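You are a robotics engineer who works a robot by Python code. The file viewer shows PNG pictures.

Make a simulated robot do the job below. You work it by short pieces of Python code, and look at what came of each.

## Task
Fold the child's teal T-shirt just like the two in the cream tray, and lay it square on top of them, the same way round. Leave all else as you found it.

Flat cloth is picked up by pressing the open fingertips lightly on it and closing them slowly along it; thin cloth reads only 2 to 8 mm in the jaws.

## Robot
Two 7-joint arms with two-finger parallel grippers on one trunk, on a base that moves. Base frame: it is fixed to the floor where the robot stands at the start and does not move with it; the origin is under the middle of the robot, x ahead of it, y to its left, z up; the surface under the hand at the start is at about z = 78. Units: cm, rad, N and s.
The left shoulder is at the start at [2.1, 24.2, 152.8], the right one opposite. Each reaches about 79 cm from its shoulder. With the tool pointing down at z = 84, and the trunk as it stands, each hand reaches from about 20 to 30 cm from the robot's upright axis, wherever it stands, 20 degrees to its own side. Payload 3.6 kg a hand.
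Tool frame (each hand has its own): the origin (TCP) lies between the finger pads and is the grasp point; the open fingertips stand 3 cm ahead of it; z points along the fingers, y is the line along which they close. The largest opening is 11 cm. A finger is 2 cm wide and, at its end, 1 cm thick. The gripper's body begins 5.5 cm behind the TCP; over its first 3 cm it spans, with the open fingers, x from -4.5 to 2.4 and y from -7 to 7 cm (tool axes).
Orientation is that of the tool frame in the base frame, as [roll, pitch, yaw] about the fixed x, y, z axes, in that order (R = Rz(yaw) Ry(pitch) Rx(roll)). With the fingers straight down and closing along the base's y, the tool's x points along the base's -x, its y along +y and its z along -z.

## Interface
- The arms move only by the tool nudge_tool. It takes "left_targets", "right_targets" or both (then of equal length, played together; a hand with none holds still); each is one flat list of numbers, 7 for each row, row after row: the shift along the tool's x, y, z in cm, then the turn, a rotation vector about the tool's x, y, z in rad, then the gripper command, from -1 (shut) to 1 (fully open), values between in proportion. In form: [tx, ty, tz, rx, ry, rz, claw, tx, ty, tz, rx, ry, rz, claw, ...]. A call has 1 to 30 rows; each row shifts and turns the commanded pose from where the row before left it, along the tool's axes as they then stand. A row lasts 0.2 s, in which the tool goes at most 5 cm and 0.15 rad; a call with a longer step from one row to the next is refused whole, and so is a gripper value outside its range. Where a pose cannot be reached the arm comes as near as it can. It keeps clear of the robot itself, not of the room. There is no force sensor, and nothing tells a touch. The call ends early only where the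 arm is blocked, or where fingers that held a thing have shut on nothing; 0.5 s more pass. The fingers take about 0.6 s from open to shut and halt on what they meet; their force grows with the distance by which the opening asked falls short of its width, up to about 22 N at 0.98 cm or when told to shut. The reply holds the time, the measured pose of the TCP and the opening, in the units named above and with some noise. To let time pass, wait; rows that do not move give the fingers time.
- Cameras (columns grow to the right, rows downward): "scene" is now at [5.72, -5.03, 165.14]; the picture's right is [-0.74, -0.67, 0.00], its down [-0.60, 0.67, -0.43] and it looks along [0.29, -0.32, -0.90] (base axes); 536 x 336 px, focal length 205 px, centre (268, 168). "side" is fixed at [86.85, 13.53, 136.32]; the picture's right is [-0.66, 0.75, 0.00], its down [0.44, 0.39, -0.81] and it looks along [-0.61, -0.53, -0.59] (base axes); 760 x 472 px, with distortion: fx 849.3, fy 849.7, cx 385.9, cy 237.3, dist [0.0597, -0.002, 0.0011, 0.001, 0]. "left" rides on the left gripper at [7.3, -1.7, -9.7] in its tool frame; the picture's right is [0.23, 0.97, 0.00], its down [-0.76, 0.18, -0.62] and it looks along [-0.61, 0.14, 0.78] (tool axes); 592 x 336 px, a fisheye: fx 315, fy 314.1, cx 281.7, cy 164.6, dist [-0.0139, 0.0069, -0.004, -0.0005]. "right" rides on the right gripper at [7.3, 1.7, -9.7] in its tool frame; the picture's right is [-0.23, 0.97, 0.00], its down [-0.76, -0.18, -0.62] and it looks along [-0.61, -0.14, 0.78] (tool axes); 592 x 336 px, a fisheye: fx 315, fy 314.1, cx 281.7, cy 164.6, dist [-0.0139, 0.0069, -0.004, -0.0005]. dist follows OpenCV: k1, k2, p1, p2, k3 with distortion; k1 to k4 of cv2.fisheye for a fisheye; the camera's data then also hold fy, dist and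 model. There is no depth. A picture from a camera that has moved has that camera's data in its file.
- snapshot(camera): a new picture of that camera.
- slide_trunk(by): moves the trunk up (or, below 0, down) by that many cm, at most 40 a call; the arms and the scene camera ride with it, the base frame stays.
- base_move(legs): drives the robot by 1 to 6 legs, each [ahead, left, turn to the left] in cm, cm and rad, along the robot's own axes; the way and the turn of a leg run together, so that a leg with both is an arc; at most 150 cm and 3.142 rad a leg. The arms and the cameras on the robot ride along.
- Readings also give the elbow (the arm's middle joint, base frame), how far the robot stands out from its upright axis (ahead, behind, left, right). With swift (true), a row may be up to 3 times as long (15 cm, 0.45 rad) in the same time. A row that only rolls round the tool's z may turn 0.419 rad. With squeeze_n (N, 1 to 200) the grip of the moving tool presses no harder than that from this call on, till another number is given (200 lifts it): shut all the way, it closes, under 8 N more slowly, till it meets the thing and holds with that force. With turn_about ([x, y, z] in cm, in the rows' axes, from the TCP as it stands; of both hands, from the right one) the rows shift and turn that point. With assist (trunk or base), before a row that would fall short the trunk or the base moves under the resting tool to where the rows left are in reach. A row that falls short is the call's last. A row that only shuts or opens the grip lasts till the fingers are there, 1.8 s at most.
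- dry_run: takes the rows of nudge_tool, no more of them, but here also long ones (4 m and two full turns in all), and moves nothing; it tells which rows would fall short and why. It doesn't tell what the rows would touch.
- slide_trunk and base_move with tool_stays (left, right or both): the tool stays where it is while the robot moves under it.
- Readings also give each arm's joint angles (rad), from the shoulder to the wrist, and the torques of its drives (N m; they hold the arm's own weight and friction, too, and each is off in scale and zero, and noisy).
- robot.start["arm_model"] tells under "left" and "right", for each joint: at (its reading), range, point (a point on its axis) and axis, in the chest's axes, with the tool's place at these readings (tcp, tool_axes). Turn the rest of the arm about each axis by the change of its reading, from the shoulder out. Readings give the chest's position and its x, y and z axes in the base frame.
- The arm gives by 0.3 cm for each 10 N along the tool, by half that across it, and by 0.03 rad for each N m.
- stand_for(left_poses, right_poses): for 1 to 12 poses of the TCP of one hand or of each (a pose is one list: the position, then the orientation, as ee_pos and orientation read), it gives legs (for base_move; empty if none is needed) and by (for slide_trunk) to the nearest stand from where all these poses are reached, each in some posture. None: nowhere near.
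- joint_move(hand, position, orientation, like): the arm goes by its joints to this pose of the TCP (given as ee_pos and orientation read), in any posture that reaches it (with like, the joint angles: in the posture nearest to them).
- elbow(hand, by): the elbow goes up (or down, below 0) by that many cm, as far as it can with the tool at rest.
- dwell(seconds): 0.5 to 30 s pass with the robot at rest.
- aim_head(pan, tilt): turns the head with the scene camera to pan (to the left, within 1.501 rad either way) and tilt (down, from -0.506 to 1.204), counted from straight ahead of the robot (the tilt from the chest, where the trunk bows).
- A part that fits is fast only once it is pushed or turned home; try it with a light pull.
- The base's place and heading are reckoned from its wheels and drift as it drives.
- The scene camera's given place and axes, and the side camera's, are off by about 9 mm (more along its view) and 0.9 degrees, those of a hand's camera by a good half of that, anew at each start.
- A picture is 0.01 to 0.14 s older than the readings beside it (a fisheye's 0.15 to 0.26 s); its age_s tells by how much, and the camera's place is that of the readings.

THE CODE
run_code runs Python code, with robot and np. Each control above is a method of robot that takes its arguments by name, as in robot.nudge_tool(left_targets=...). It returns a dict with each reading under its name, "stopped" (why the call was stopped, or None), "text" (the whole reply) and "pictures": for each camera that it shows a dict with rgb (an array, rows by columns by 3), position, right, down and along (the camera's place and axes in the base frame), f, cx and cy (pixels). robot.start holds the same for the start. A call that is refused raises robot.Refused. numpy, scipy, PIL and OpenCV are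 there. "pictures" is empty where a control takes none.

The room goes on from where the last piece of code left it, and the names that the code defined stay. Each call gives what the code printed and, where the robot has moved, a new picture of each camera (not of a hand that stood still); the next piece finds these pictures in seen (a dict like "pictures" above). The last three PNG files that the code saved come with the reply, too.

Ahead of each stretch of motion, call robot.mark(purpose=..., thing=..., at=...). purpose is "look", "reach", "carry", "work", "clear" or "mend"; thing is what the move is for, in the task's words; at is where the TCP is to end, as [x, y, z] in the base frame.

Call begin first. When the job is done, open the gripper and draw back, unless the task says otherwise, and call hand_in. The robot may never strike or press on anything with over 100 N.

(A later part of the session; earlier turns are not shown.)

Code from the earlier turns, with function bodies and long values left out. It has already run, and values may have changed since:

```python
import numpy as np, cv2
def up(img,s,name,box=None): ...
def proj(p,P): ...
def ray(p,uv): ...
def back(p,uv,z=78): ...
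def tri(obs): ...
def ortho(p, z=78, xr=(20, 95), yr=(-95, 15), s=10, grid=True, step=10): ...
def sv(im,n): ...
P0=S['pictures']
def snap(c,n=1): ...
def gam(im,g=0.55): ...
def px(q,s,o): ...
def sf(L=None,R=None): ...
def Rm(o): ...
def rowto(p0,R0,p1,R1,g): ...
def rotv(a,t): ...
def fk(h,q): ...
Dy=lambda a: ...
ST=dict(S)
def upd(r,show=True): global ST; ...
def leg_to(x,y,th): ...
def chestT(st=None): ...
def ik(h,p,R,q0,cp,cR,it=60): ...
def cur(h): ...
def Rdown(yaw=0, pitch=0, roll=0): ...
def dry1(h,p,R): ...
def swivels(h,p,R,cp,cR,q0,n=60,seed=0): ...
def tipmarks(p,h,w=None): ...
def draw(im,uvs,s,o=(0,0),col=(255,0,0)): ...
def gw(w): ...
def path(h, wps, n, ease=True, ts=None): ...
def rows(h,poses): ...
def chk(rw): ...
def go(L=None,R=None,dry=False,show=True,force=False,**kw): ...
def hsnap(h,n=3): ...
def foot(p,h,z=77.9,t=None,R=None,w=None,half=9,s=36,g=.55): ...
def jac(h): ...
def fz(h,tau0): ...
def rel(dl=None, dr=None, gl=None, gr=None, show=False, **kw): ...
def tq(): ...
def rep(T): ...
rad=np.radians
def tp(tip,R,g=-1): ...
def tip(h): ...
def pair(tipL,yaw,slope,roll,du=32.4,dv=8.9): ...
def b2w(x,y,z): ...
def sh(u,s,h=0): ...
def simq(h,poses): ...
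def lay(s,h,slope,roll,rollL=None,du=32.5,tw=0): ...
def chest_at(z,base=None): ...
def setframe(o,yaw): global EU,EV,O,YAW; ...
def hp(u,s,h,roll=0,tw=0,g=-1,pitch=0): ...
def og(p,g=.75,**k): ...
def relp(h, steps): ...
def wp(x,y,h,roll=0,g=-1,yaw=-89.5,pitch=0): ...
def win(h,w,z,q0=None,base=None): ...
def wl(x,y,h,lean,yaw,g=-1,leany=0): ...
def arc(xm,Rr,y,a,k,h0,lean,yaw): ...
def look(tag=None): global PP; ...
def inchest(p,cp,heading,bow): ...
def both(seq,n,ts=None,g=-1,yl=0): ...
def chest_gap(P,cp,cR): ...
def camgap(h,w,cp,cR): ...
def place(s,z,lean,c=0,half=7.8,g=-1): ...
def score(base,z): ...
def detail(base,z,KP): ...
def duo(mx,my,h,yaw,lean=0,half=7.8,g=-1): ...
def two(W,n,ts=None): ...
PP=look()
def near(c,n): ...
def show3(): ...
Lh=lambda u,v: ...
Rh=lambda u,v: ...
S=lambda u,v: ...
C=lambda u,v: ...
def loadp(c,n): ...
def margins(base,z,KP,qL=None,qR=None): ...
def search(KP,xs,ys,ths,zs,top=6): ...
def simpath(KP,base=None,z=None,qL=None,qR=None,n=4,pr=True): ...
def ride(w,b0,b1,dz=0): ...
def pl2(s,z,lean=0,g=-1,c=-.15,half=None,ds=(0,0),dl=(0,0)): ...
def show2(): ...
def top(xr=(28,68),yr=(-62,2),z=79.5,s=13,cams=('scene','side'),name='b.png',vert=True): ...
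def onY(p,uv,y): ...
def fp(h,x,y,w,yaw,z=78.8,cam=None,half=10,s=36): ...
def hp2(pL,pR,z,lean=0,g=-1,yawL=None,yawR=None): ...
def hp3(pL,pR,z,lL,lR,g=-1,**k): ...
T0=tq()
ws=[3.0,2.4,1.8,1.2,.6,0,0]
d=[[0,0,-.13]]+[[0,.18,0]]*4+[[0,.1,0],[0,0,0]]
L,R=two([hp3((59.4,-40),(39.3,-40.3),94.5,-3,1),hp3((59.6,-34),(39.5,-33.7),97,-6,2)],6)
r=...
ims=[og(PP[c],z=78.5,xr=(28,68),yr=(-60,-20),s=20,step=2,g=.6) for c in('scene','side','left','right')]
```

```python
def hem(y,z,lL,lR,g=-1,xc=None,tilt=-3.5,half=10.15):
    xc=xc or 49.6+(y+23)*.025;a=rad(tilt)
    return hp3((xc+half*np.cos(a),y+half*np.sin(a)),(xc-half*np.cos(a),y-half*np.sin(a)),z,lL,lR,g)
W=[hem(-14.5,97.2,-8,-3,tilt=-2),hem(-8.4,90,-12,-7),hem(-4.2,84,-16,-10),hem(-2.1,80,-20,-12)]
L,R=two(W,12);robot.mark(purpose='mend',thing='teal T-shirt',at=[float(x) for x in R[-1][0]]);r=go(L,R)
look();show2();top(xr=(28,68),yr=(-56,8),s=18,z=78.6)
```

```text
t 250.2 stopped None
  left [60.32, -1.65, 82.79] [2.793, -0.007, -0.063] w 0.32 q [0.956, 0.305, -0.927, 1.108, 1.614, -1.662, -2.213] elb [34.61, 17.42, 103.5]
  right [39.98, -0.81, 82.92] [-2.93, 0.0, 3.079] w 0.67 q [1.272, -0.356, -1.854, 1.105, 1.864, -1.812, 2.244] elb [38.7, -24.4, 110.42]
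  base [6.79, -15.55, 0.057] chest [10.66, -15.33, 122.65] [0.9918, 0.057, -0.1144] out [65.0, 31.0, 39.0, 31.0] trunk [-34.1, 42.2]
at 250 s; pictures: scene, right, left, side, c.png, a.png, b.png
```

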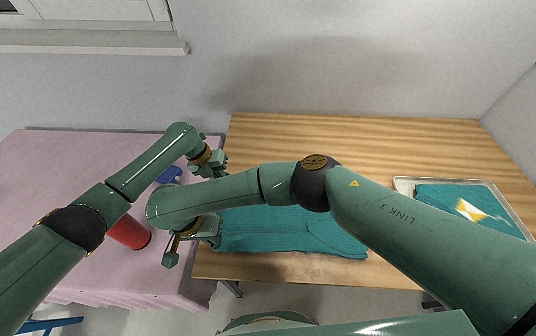

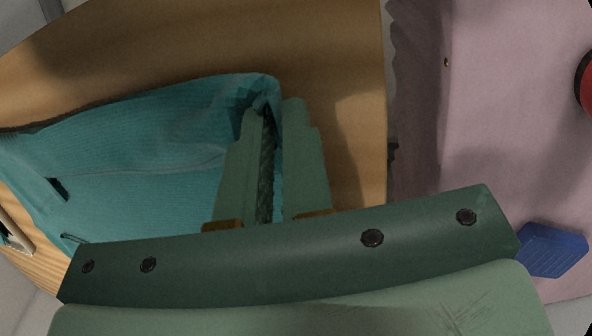

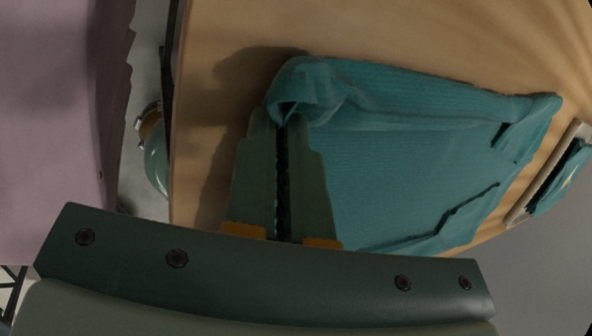

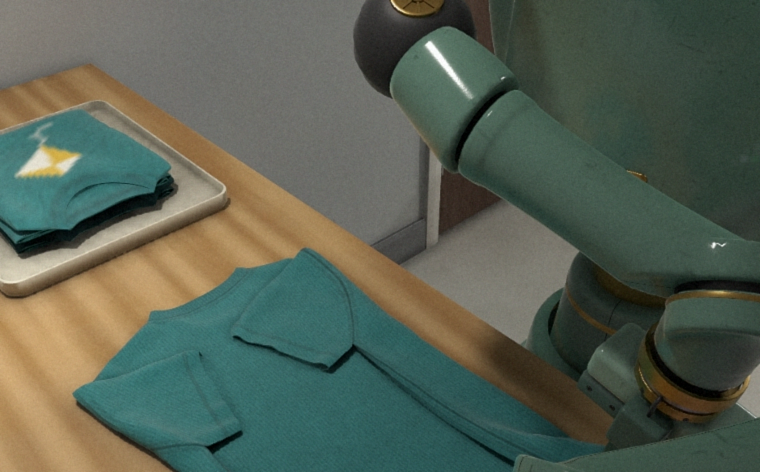

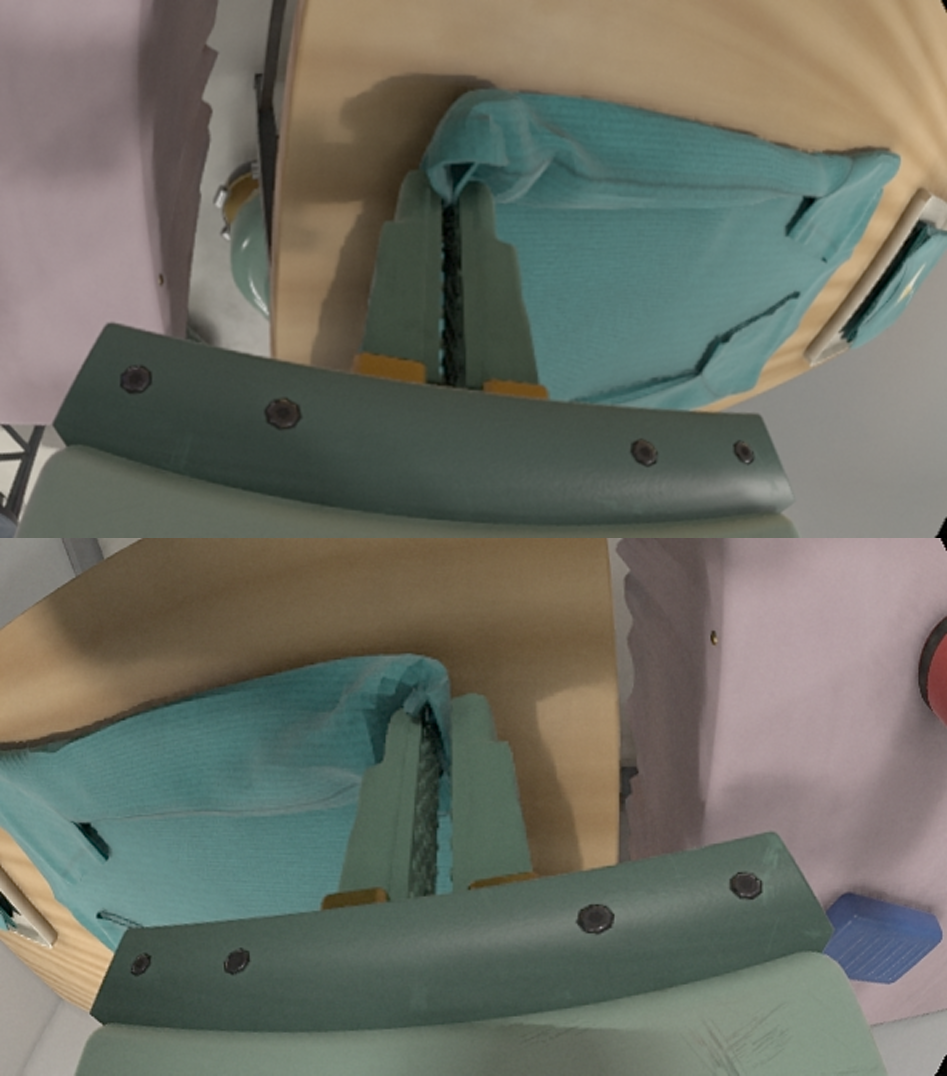

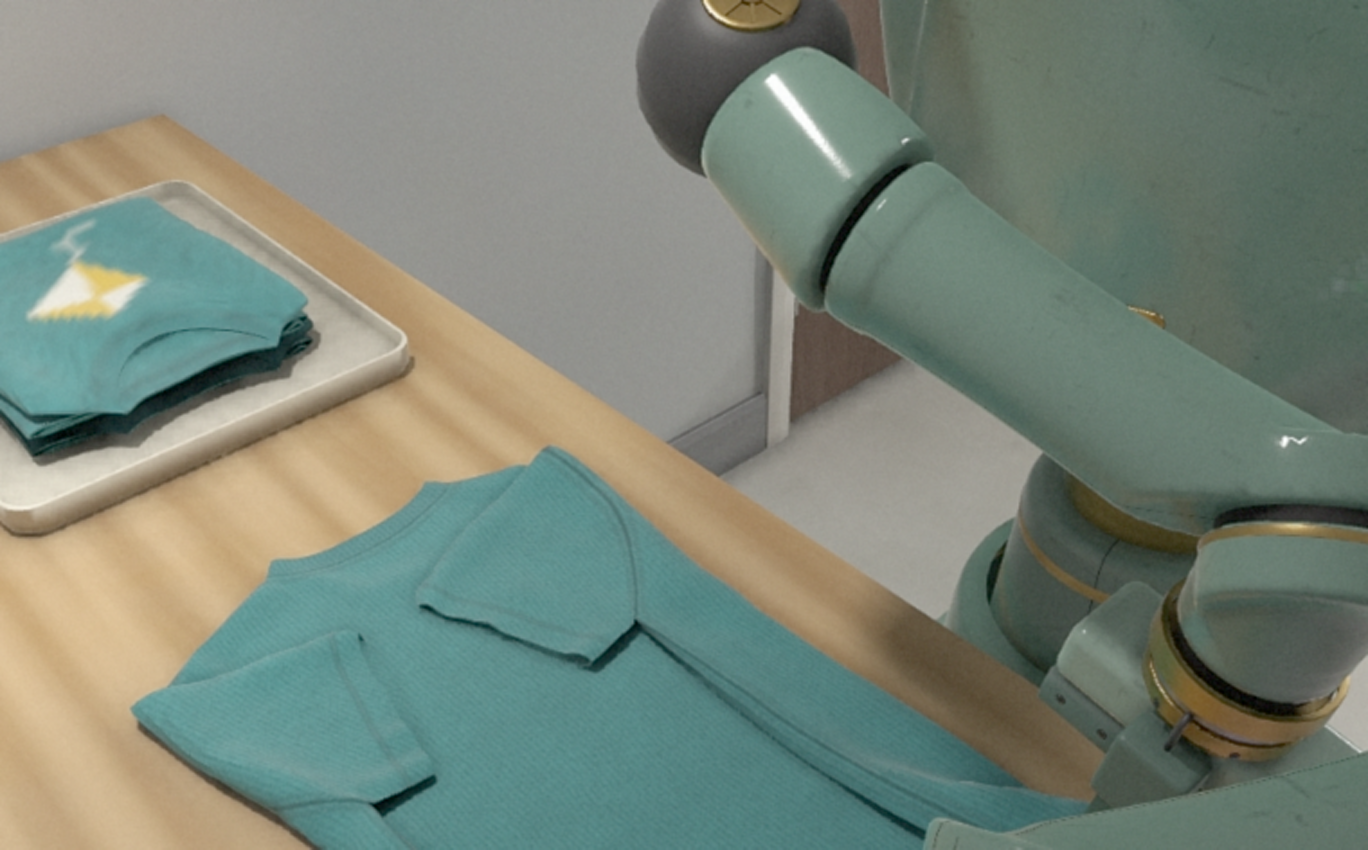

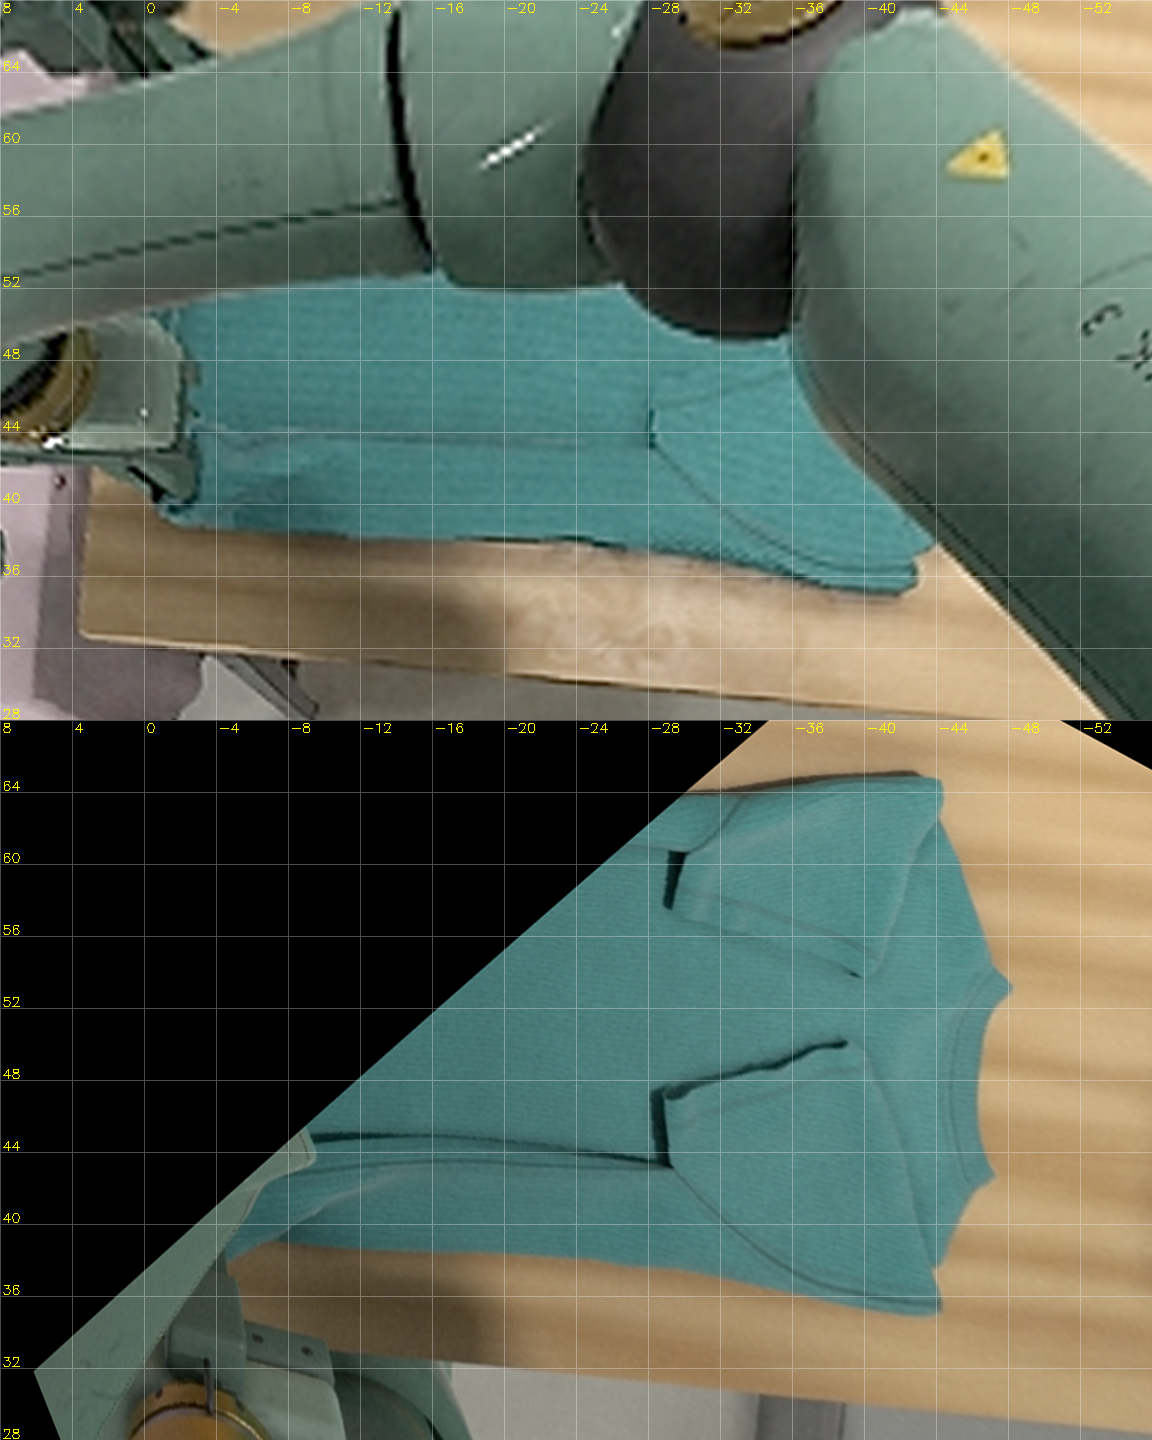

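```python
o=gw(3.0)
W=[hem(-1.5,79.9,-19,-9,gw(1.8)),hem(-.7,79.7,-17,-5,o),hem(1.4,79.7,-12,2,o),hem(1.8,83.5,-8,5,o)]
L,R=two(W,7,ts=[1,2,4,6]);robot.mark(purpose='mend',thing='teal T-shirt',at=[45,-36,90])
r=go(L,R,show=False)
if r:
    L=path('left',[wl(58,0,10,0,165,o,leany=-3),wl(51,-3,10.5,0,125,o),wl(45,-4,9,0,88,o)],15)
    R=path('right',[wl(40.5,-6,10,0,12,o),wl(44,-24,11,0,55,o),wl(46.5,-36,9,0,100,o)],15)
    r=go(L,R)
look();show2();top(xr=(28,68),yr=(-56,8),s=18,z=78.5)
```

```text
t 255.6 stopped None
  left [45.02, -3.96, 90.01] [-3.14, 0.004, -1.614] w 3.01 q [0.951, 0.466, -1.168, 1.95, 1.792, -2.278, -2.714] elb [32.8, 21.81, 103.9]
  right [46.62, -35.96, 90.0] [3.14, 0.002, -1.387] w 2.98 q [1.267, 0.939, -1.538, 2.08, 1.73, -1.714, -0.012] elb [34.3, -61.68, 114.19]
  base [6.79, -15.55, 0.057] chest [10.65, -15.33, 122.69] [0.9918, 0.0571, -0.1141] out [45.0, 31.0, 43.0, 54.0] trunk [-34.1, 42.2]
at 256 s; pictures: scene, right, left, side, c.png, a.png, b.png
```

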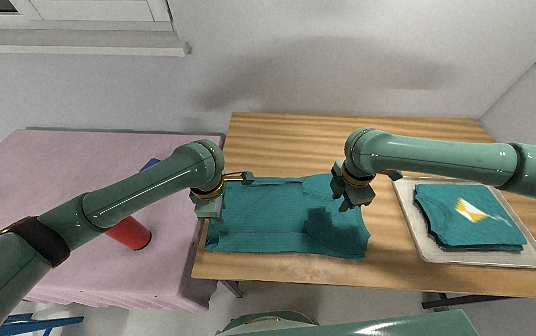

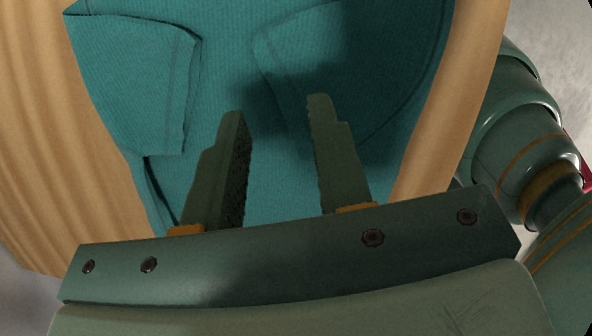

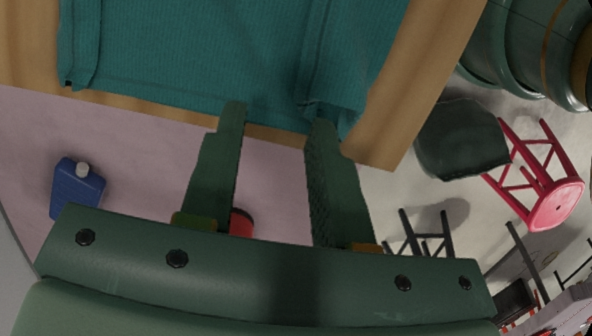

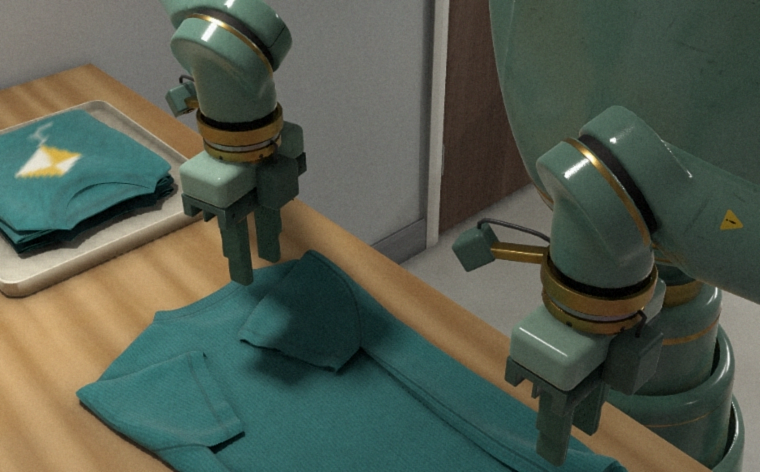

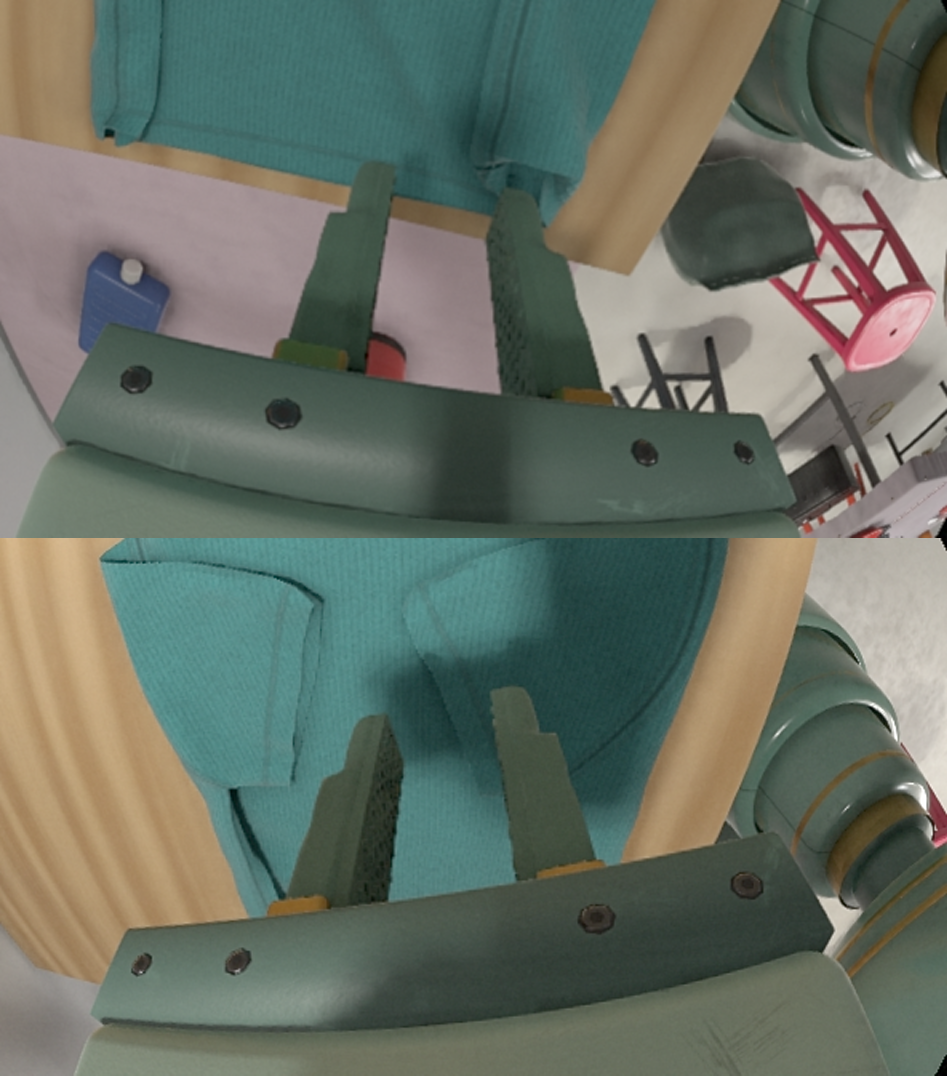

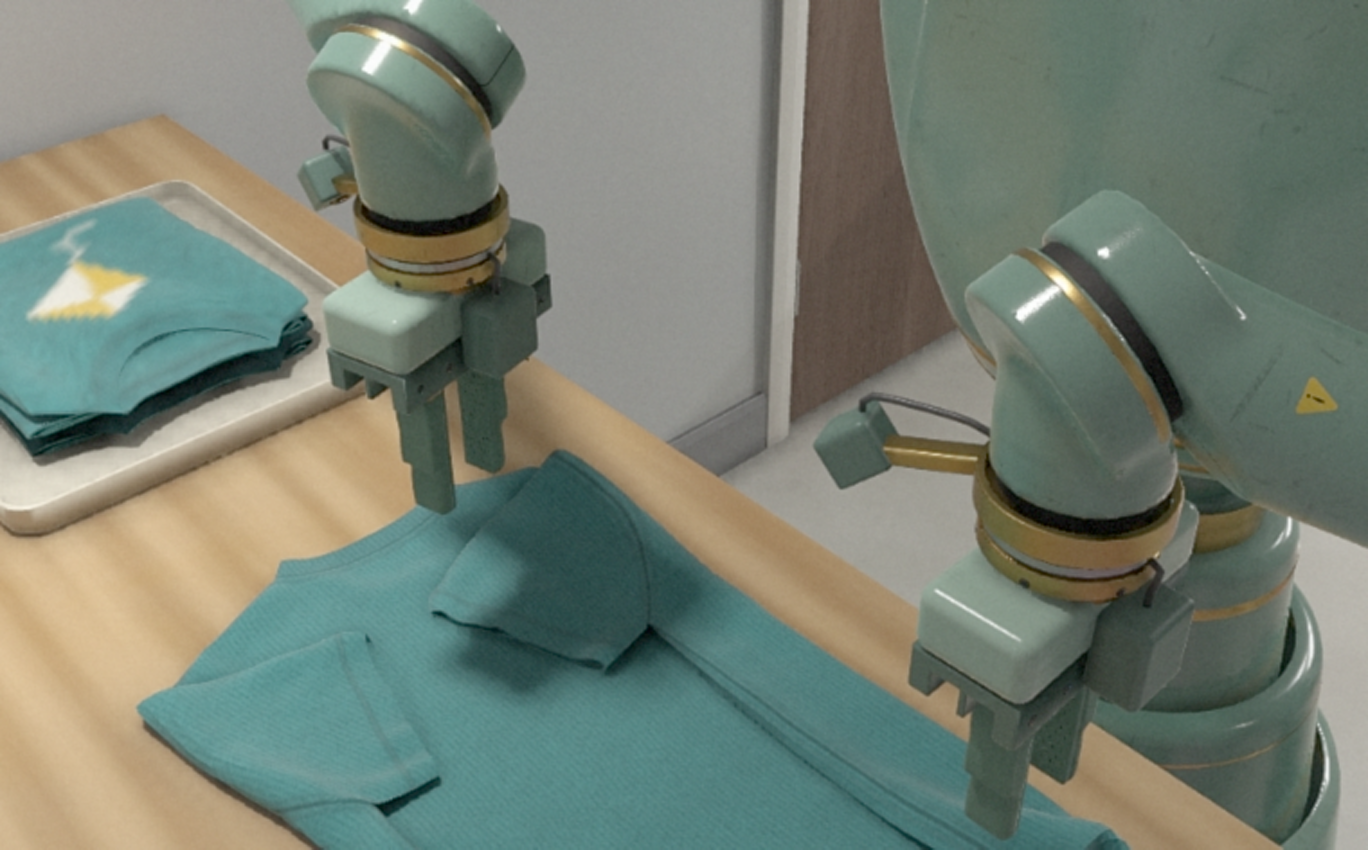

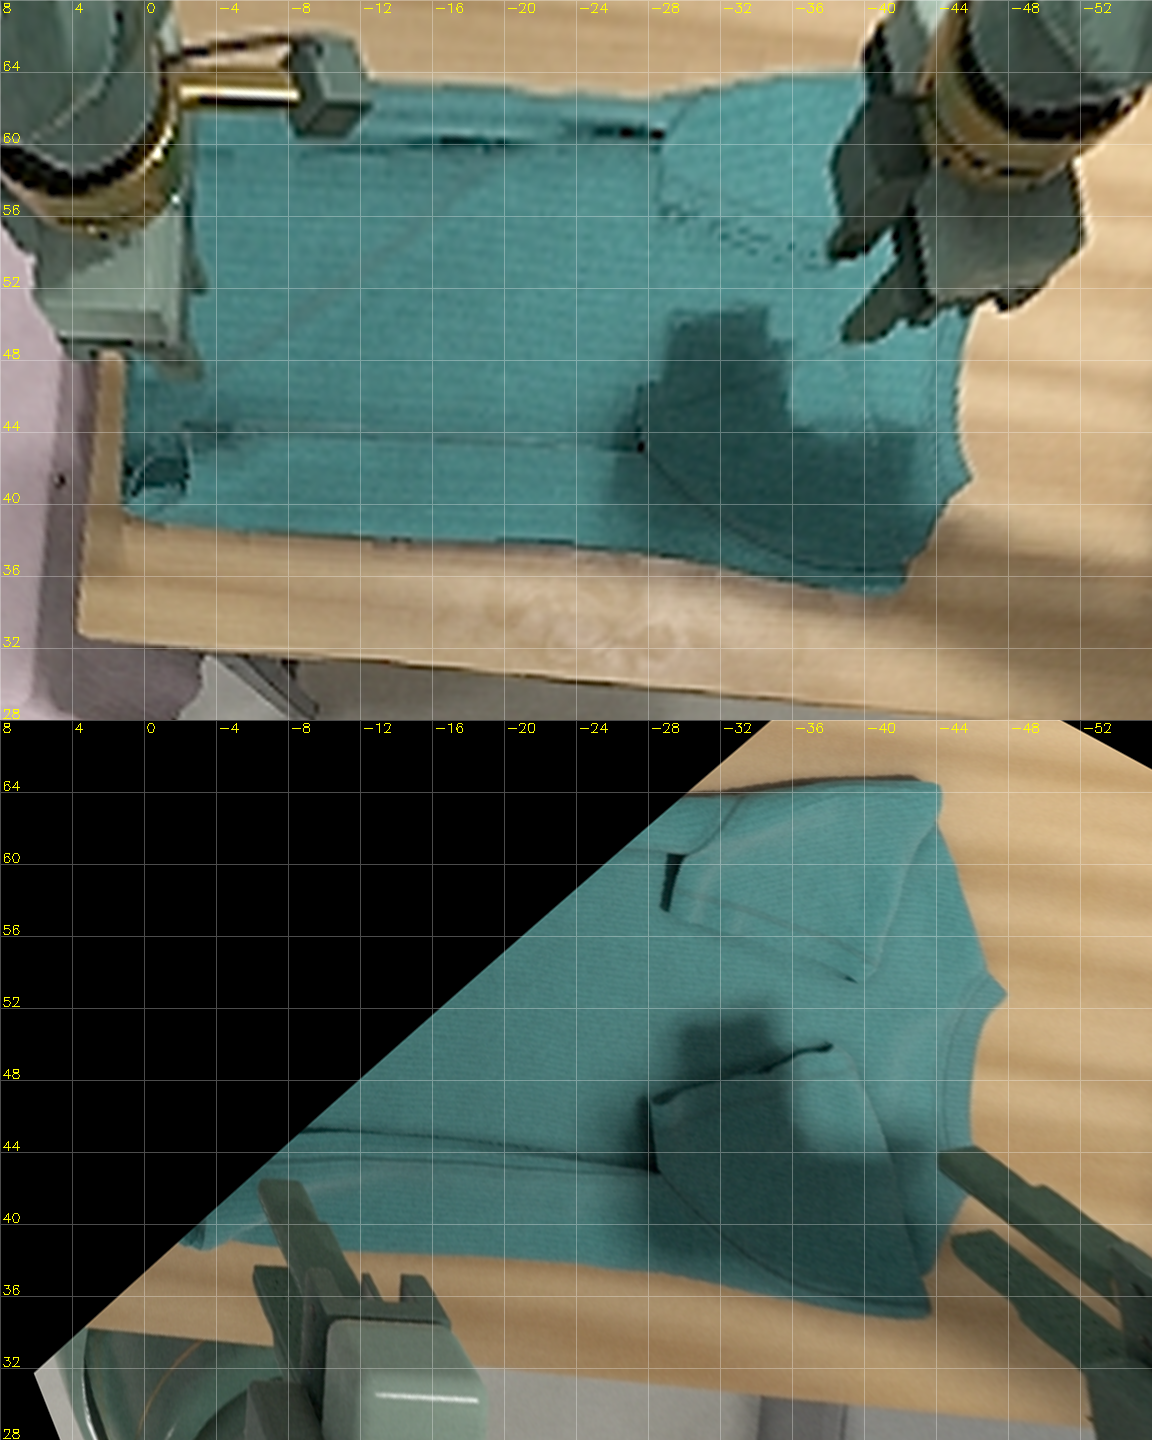

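```python
sv(np.hstack([og(PP['left'],z=78.4,xr=(32,68),yr=(-14,6),s=32,step=2,g=.6),og(PP['right'],z=78.4,xr=(32,68),yr=(-50,-18),s=32,step=2,g=.6)]),'a.png')
up(gam(PP['left']['f32'],.55),7,'b.png',(260,50,420,170))
sv(og(P0['scene'],z=78.2,xr=(25,95),yr=(-62,12),s=14,step=4) if 'f32' in P0['scene'] else ortho(P0['scene'],78.2,(25,95),(-62,12),14,step=4),'c.png')
```

```text
at 256 s; pictures: a.png, b.png, c.png
```

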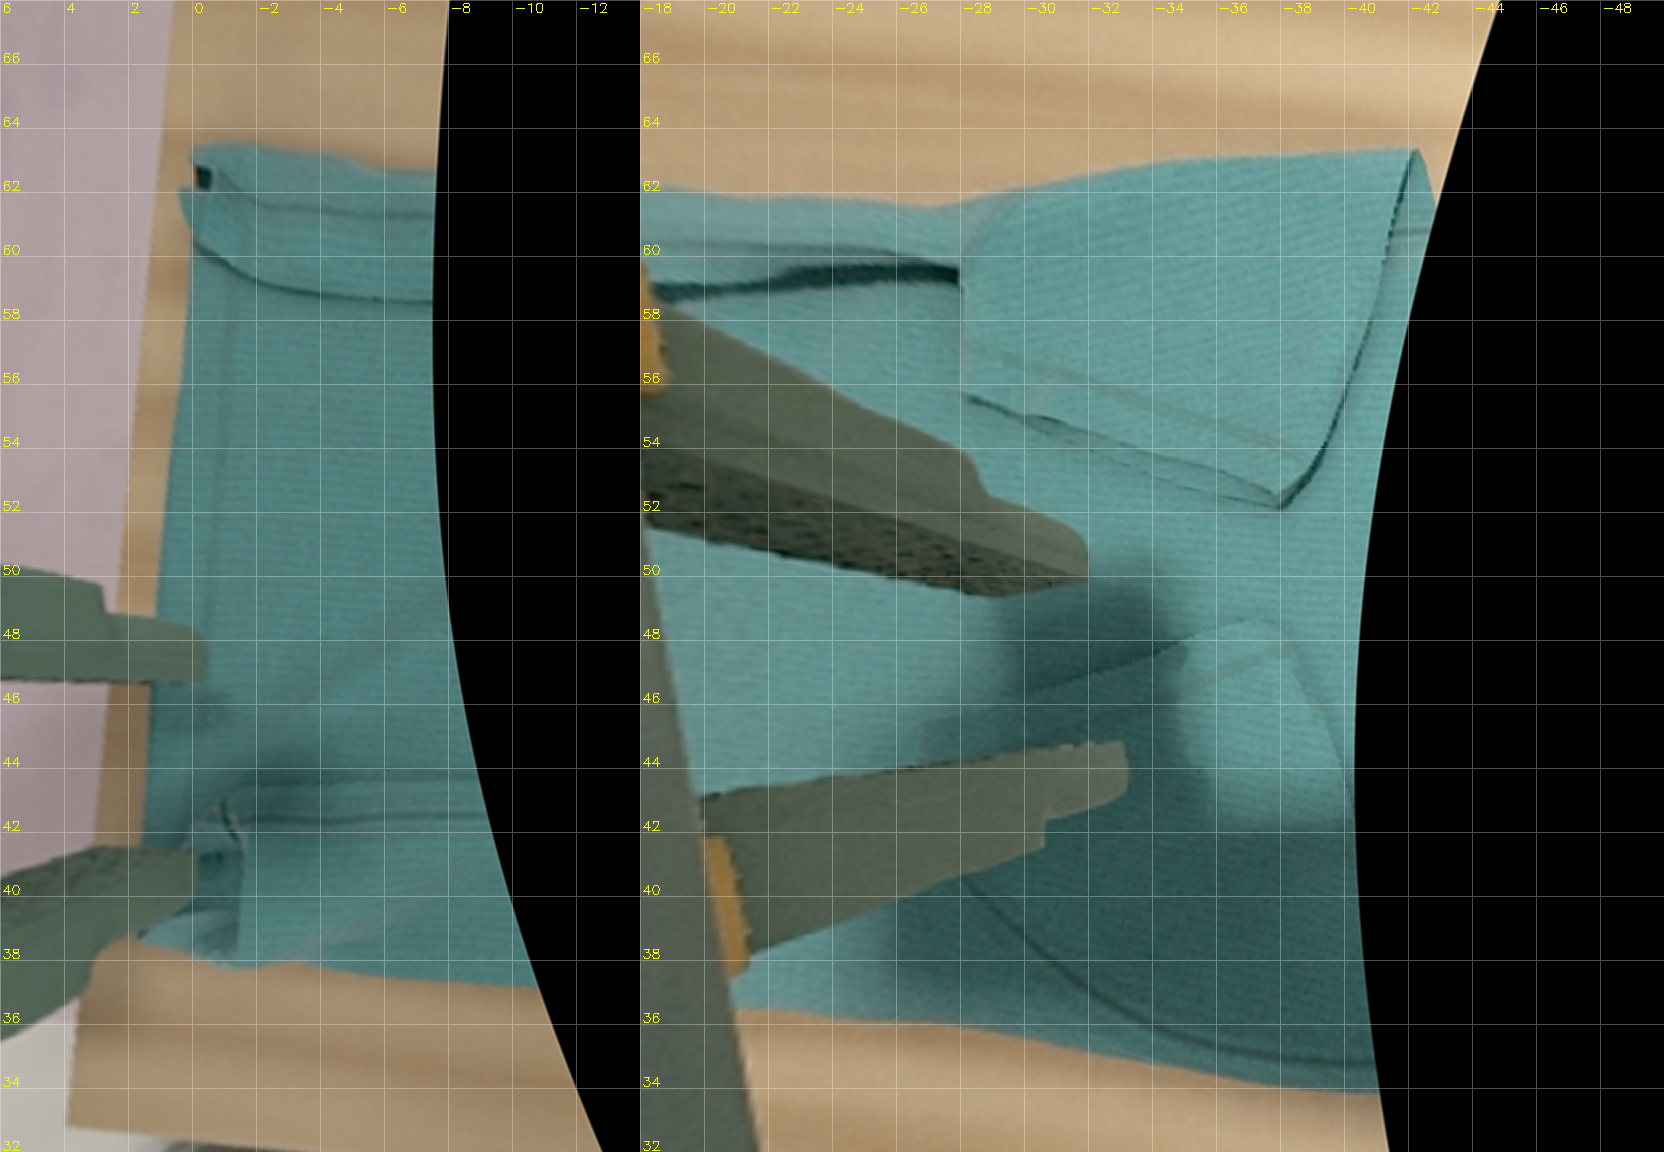

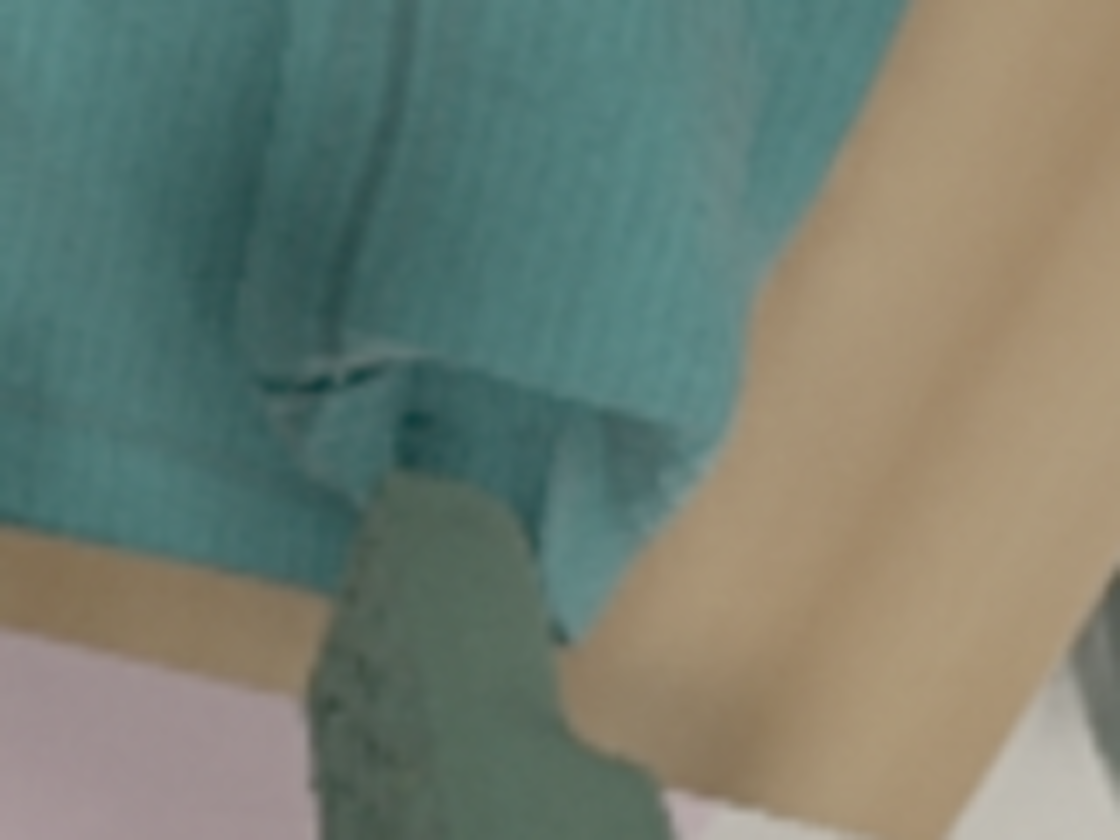

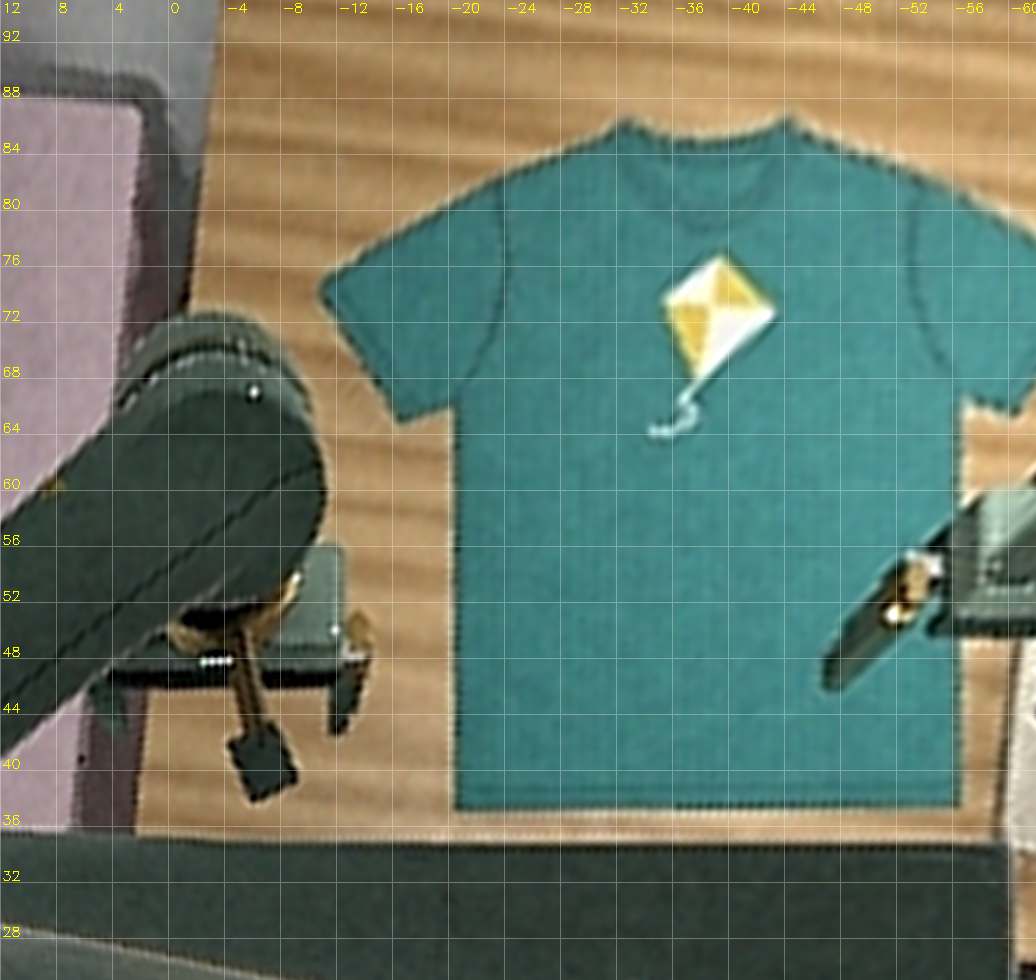

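```python
o=gw(2.7)
robot.mark(purpose='mend',thing='teal T-shirt',at=[45.3,-36.3,81.5])
L=path('left',[wl(41.6,-4.5,4.5,0,88,o),wl(41.2,-4.5,1.9,0,88,o)],6)
R=path('right',[wl(45.4,-36.3,4.5,0,106,o),wl(45.3,-36.3,1.9,0,107,o)],6)
r=go(L,R,show=False);T0=tq()
d=[[0,0,-.9],[0,0,-.55]];rel(d,d);rep(T0);print(ST['left_joint angles'],ST['left_elbow'])
look();show2()
```

```text
258.0 [('left', [41.13, -4.59, 81.52], 2.7, (0.4, array([ 2.1, -1.4, -2.2]))), ('right', [45.25, -36.28, 81.46], 2.67, (1.1, array([ 1.7,  1.5, -1.4])))]
[0.716, 0.452, -1.189, 1.906, 1.445, -2.103, -2.862] [27.91, 21.09, 99.09]
at 258 s; pictures: scene, right, left, side, c.png, a.png
```

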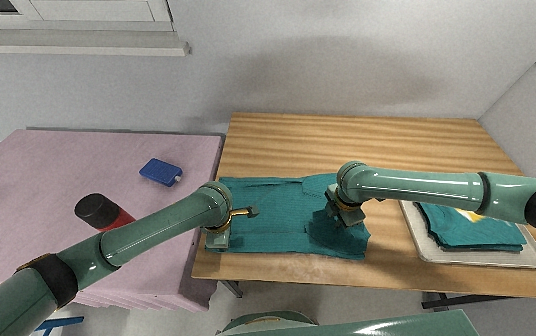

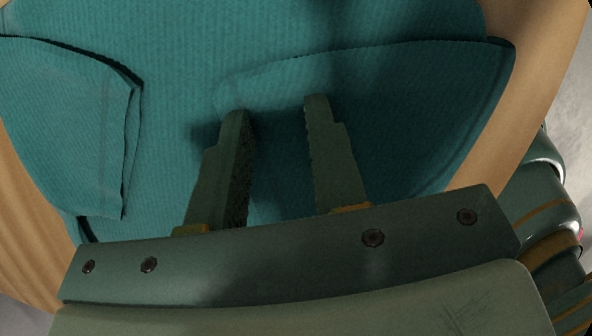

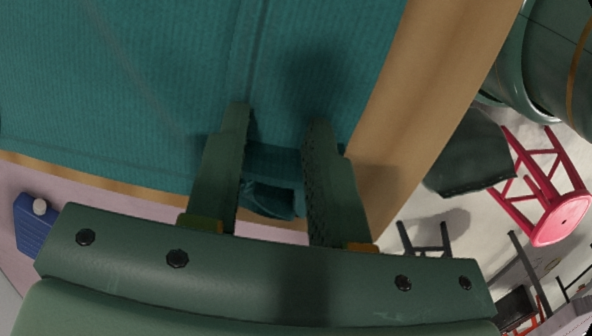

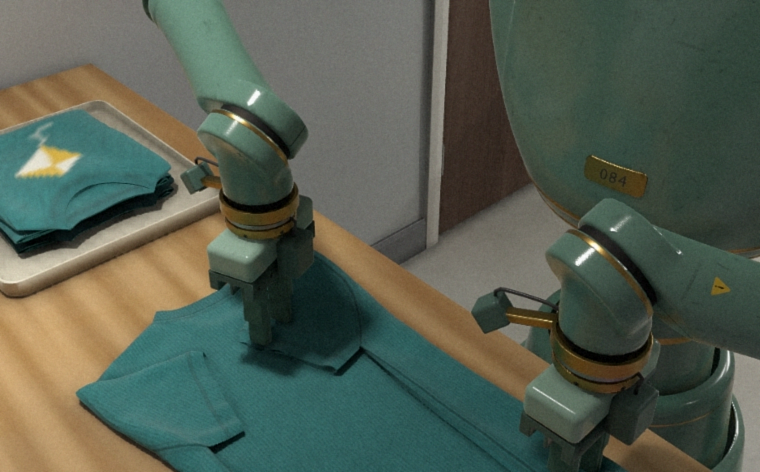

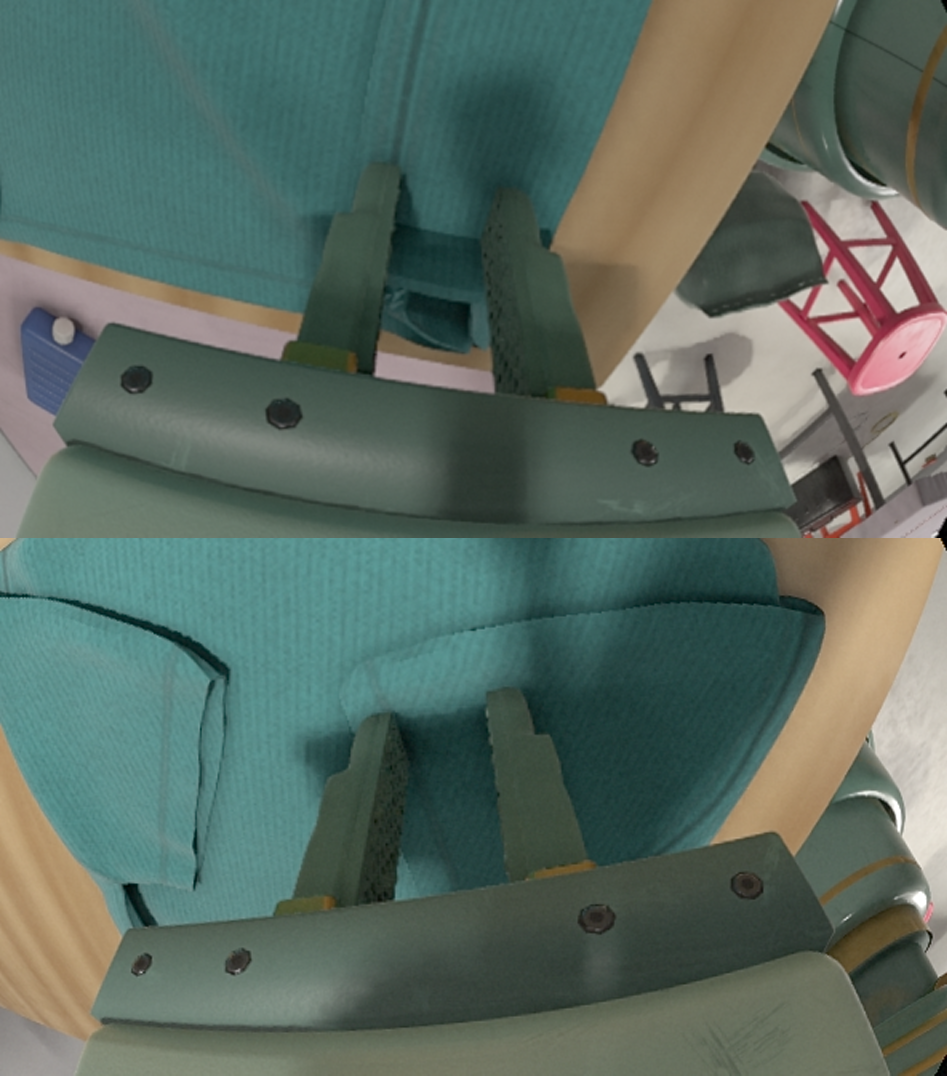

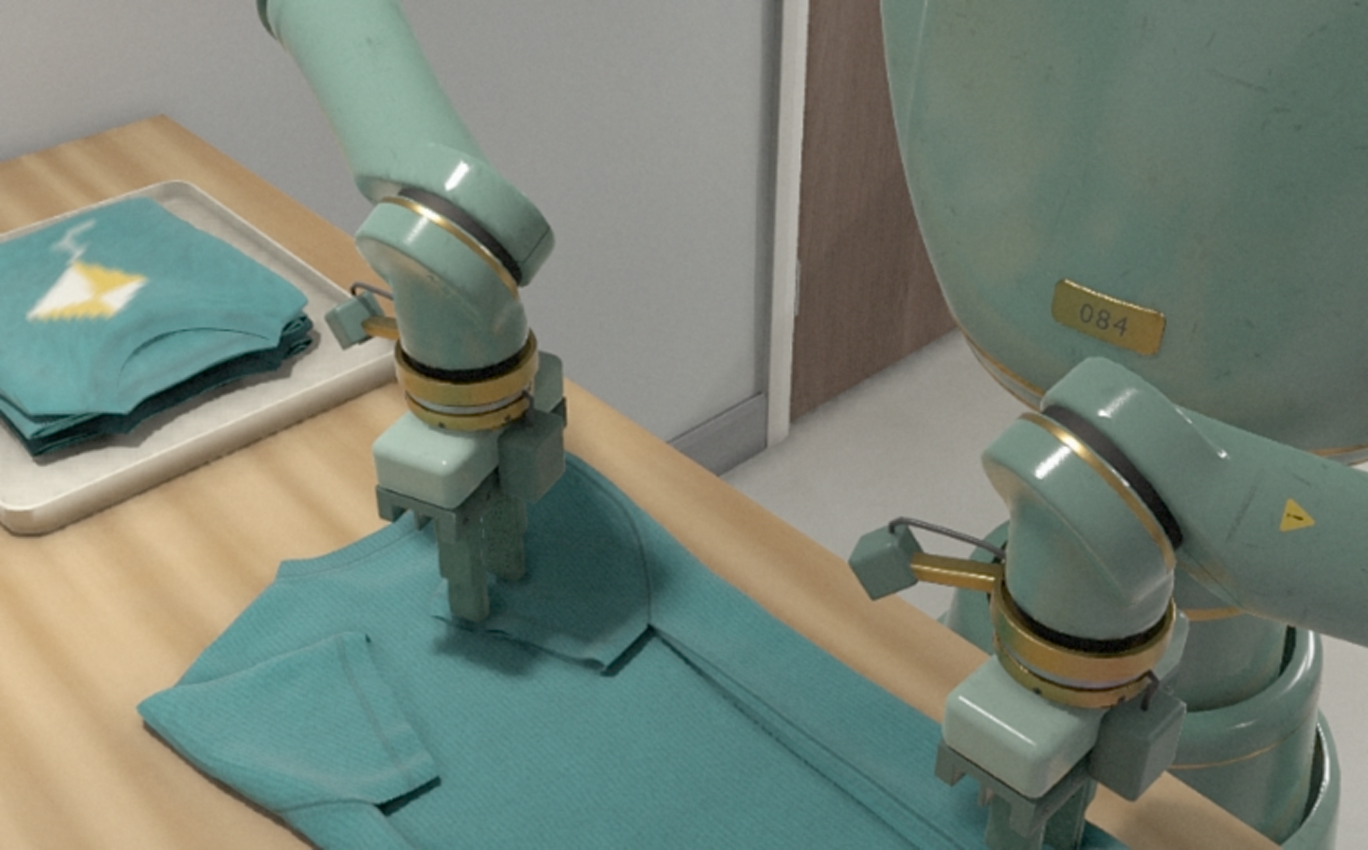

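```python
d=[[0,0,-.17]];rel(d,d);rep(T0)
ws=[2.2,1.7,1.2,.7,0,0];d=[[0,0,0]]*6
rel(d,d,[gw(w) for w in ws],[gw(w) for w in ws]);rep(T0)
if min(ST['left_grip_width'],ST['right_grip_width'])>.08:
    robot.mark(purpose='work',thing='teal T-shirt',at=[49.85,-34.65,82.3])
    L=path('left',[wl(41.8,-4.55,2.2,0,88)],3);R=path('right',[wl(45.8,-36.1,3.4,0,108)],3);go(L,R)
look();show2()
```

```text
258.5 [('left', [41.19, -4.57, 81.37], 2.7, (1.3, array([ 1.5, -0.8, -0.4]))), ('right', [45.28, -36.28, 81.37], 2.67, (0.7, array([ 0.8,  1. , -0.6])))]
260.7 [('left', [41.2, -4.56, 81.41], 0.18, (0.3, array([ 0.4, -0.5, -0.3]))), ('right', [45.27, -36.27, 81.38], 0.46, (3.3, array([1.3, 1.2, 1.4])))]
t 262.1 stopped None
  left [41.78, -4.5, 83.14] [3.14, 0.0, -1.604] w 0.18 q [0.757, 0.457, -1.185, 1.923, 1.511, -2.138, -2.829] elb [28.9, 21.31, 99.89]
  right [45.81, -36.1, 84.33] [3.14, -0.002, -1.257] w 0.45 q [1.133, 0.908, -1.557, 2.002, 1.553, -1.602, -0.199] elb [33.6, -61.09, 111.3]
  base [6.79, -15.55, 0.057] chest [10.61, -15.35, 122.77] [0.9919, 0.0571, -0.1137] out [44.0, 31.0, 42.0, 53.0] trunk [-34.1, 42.2]
at 262 s; pictures: scene, right, left, side, c.png, a.png
```

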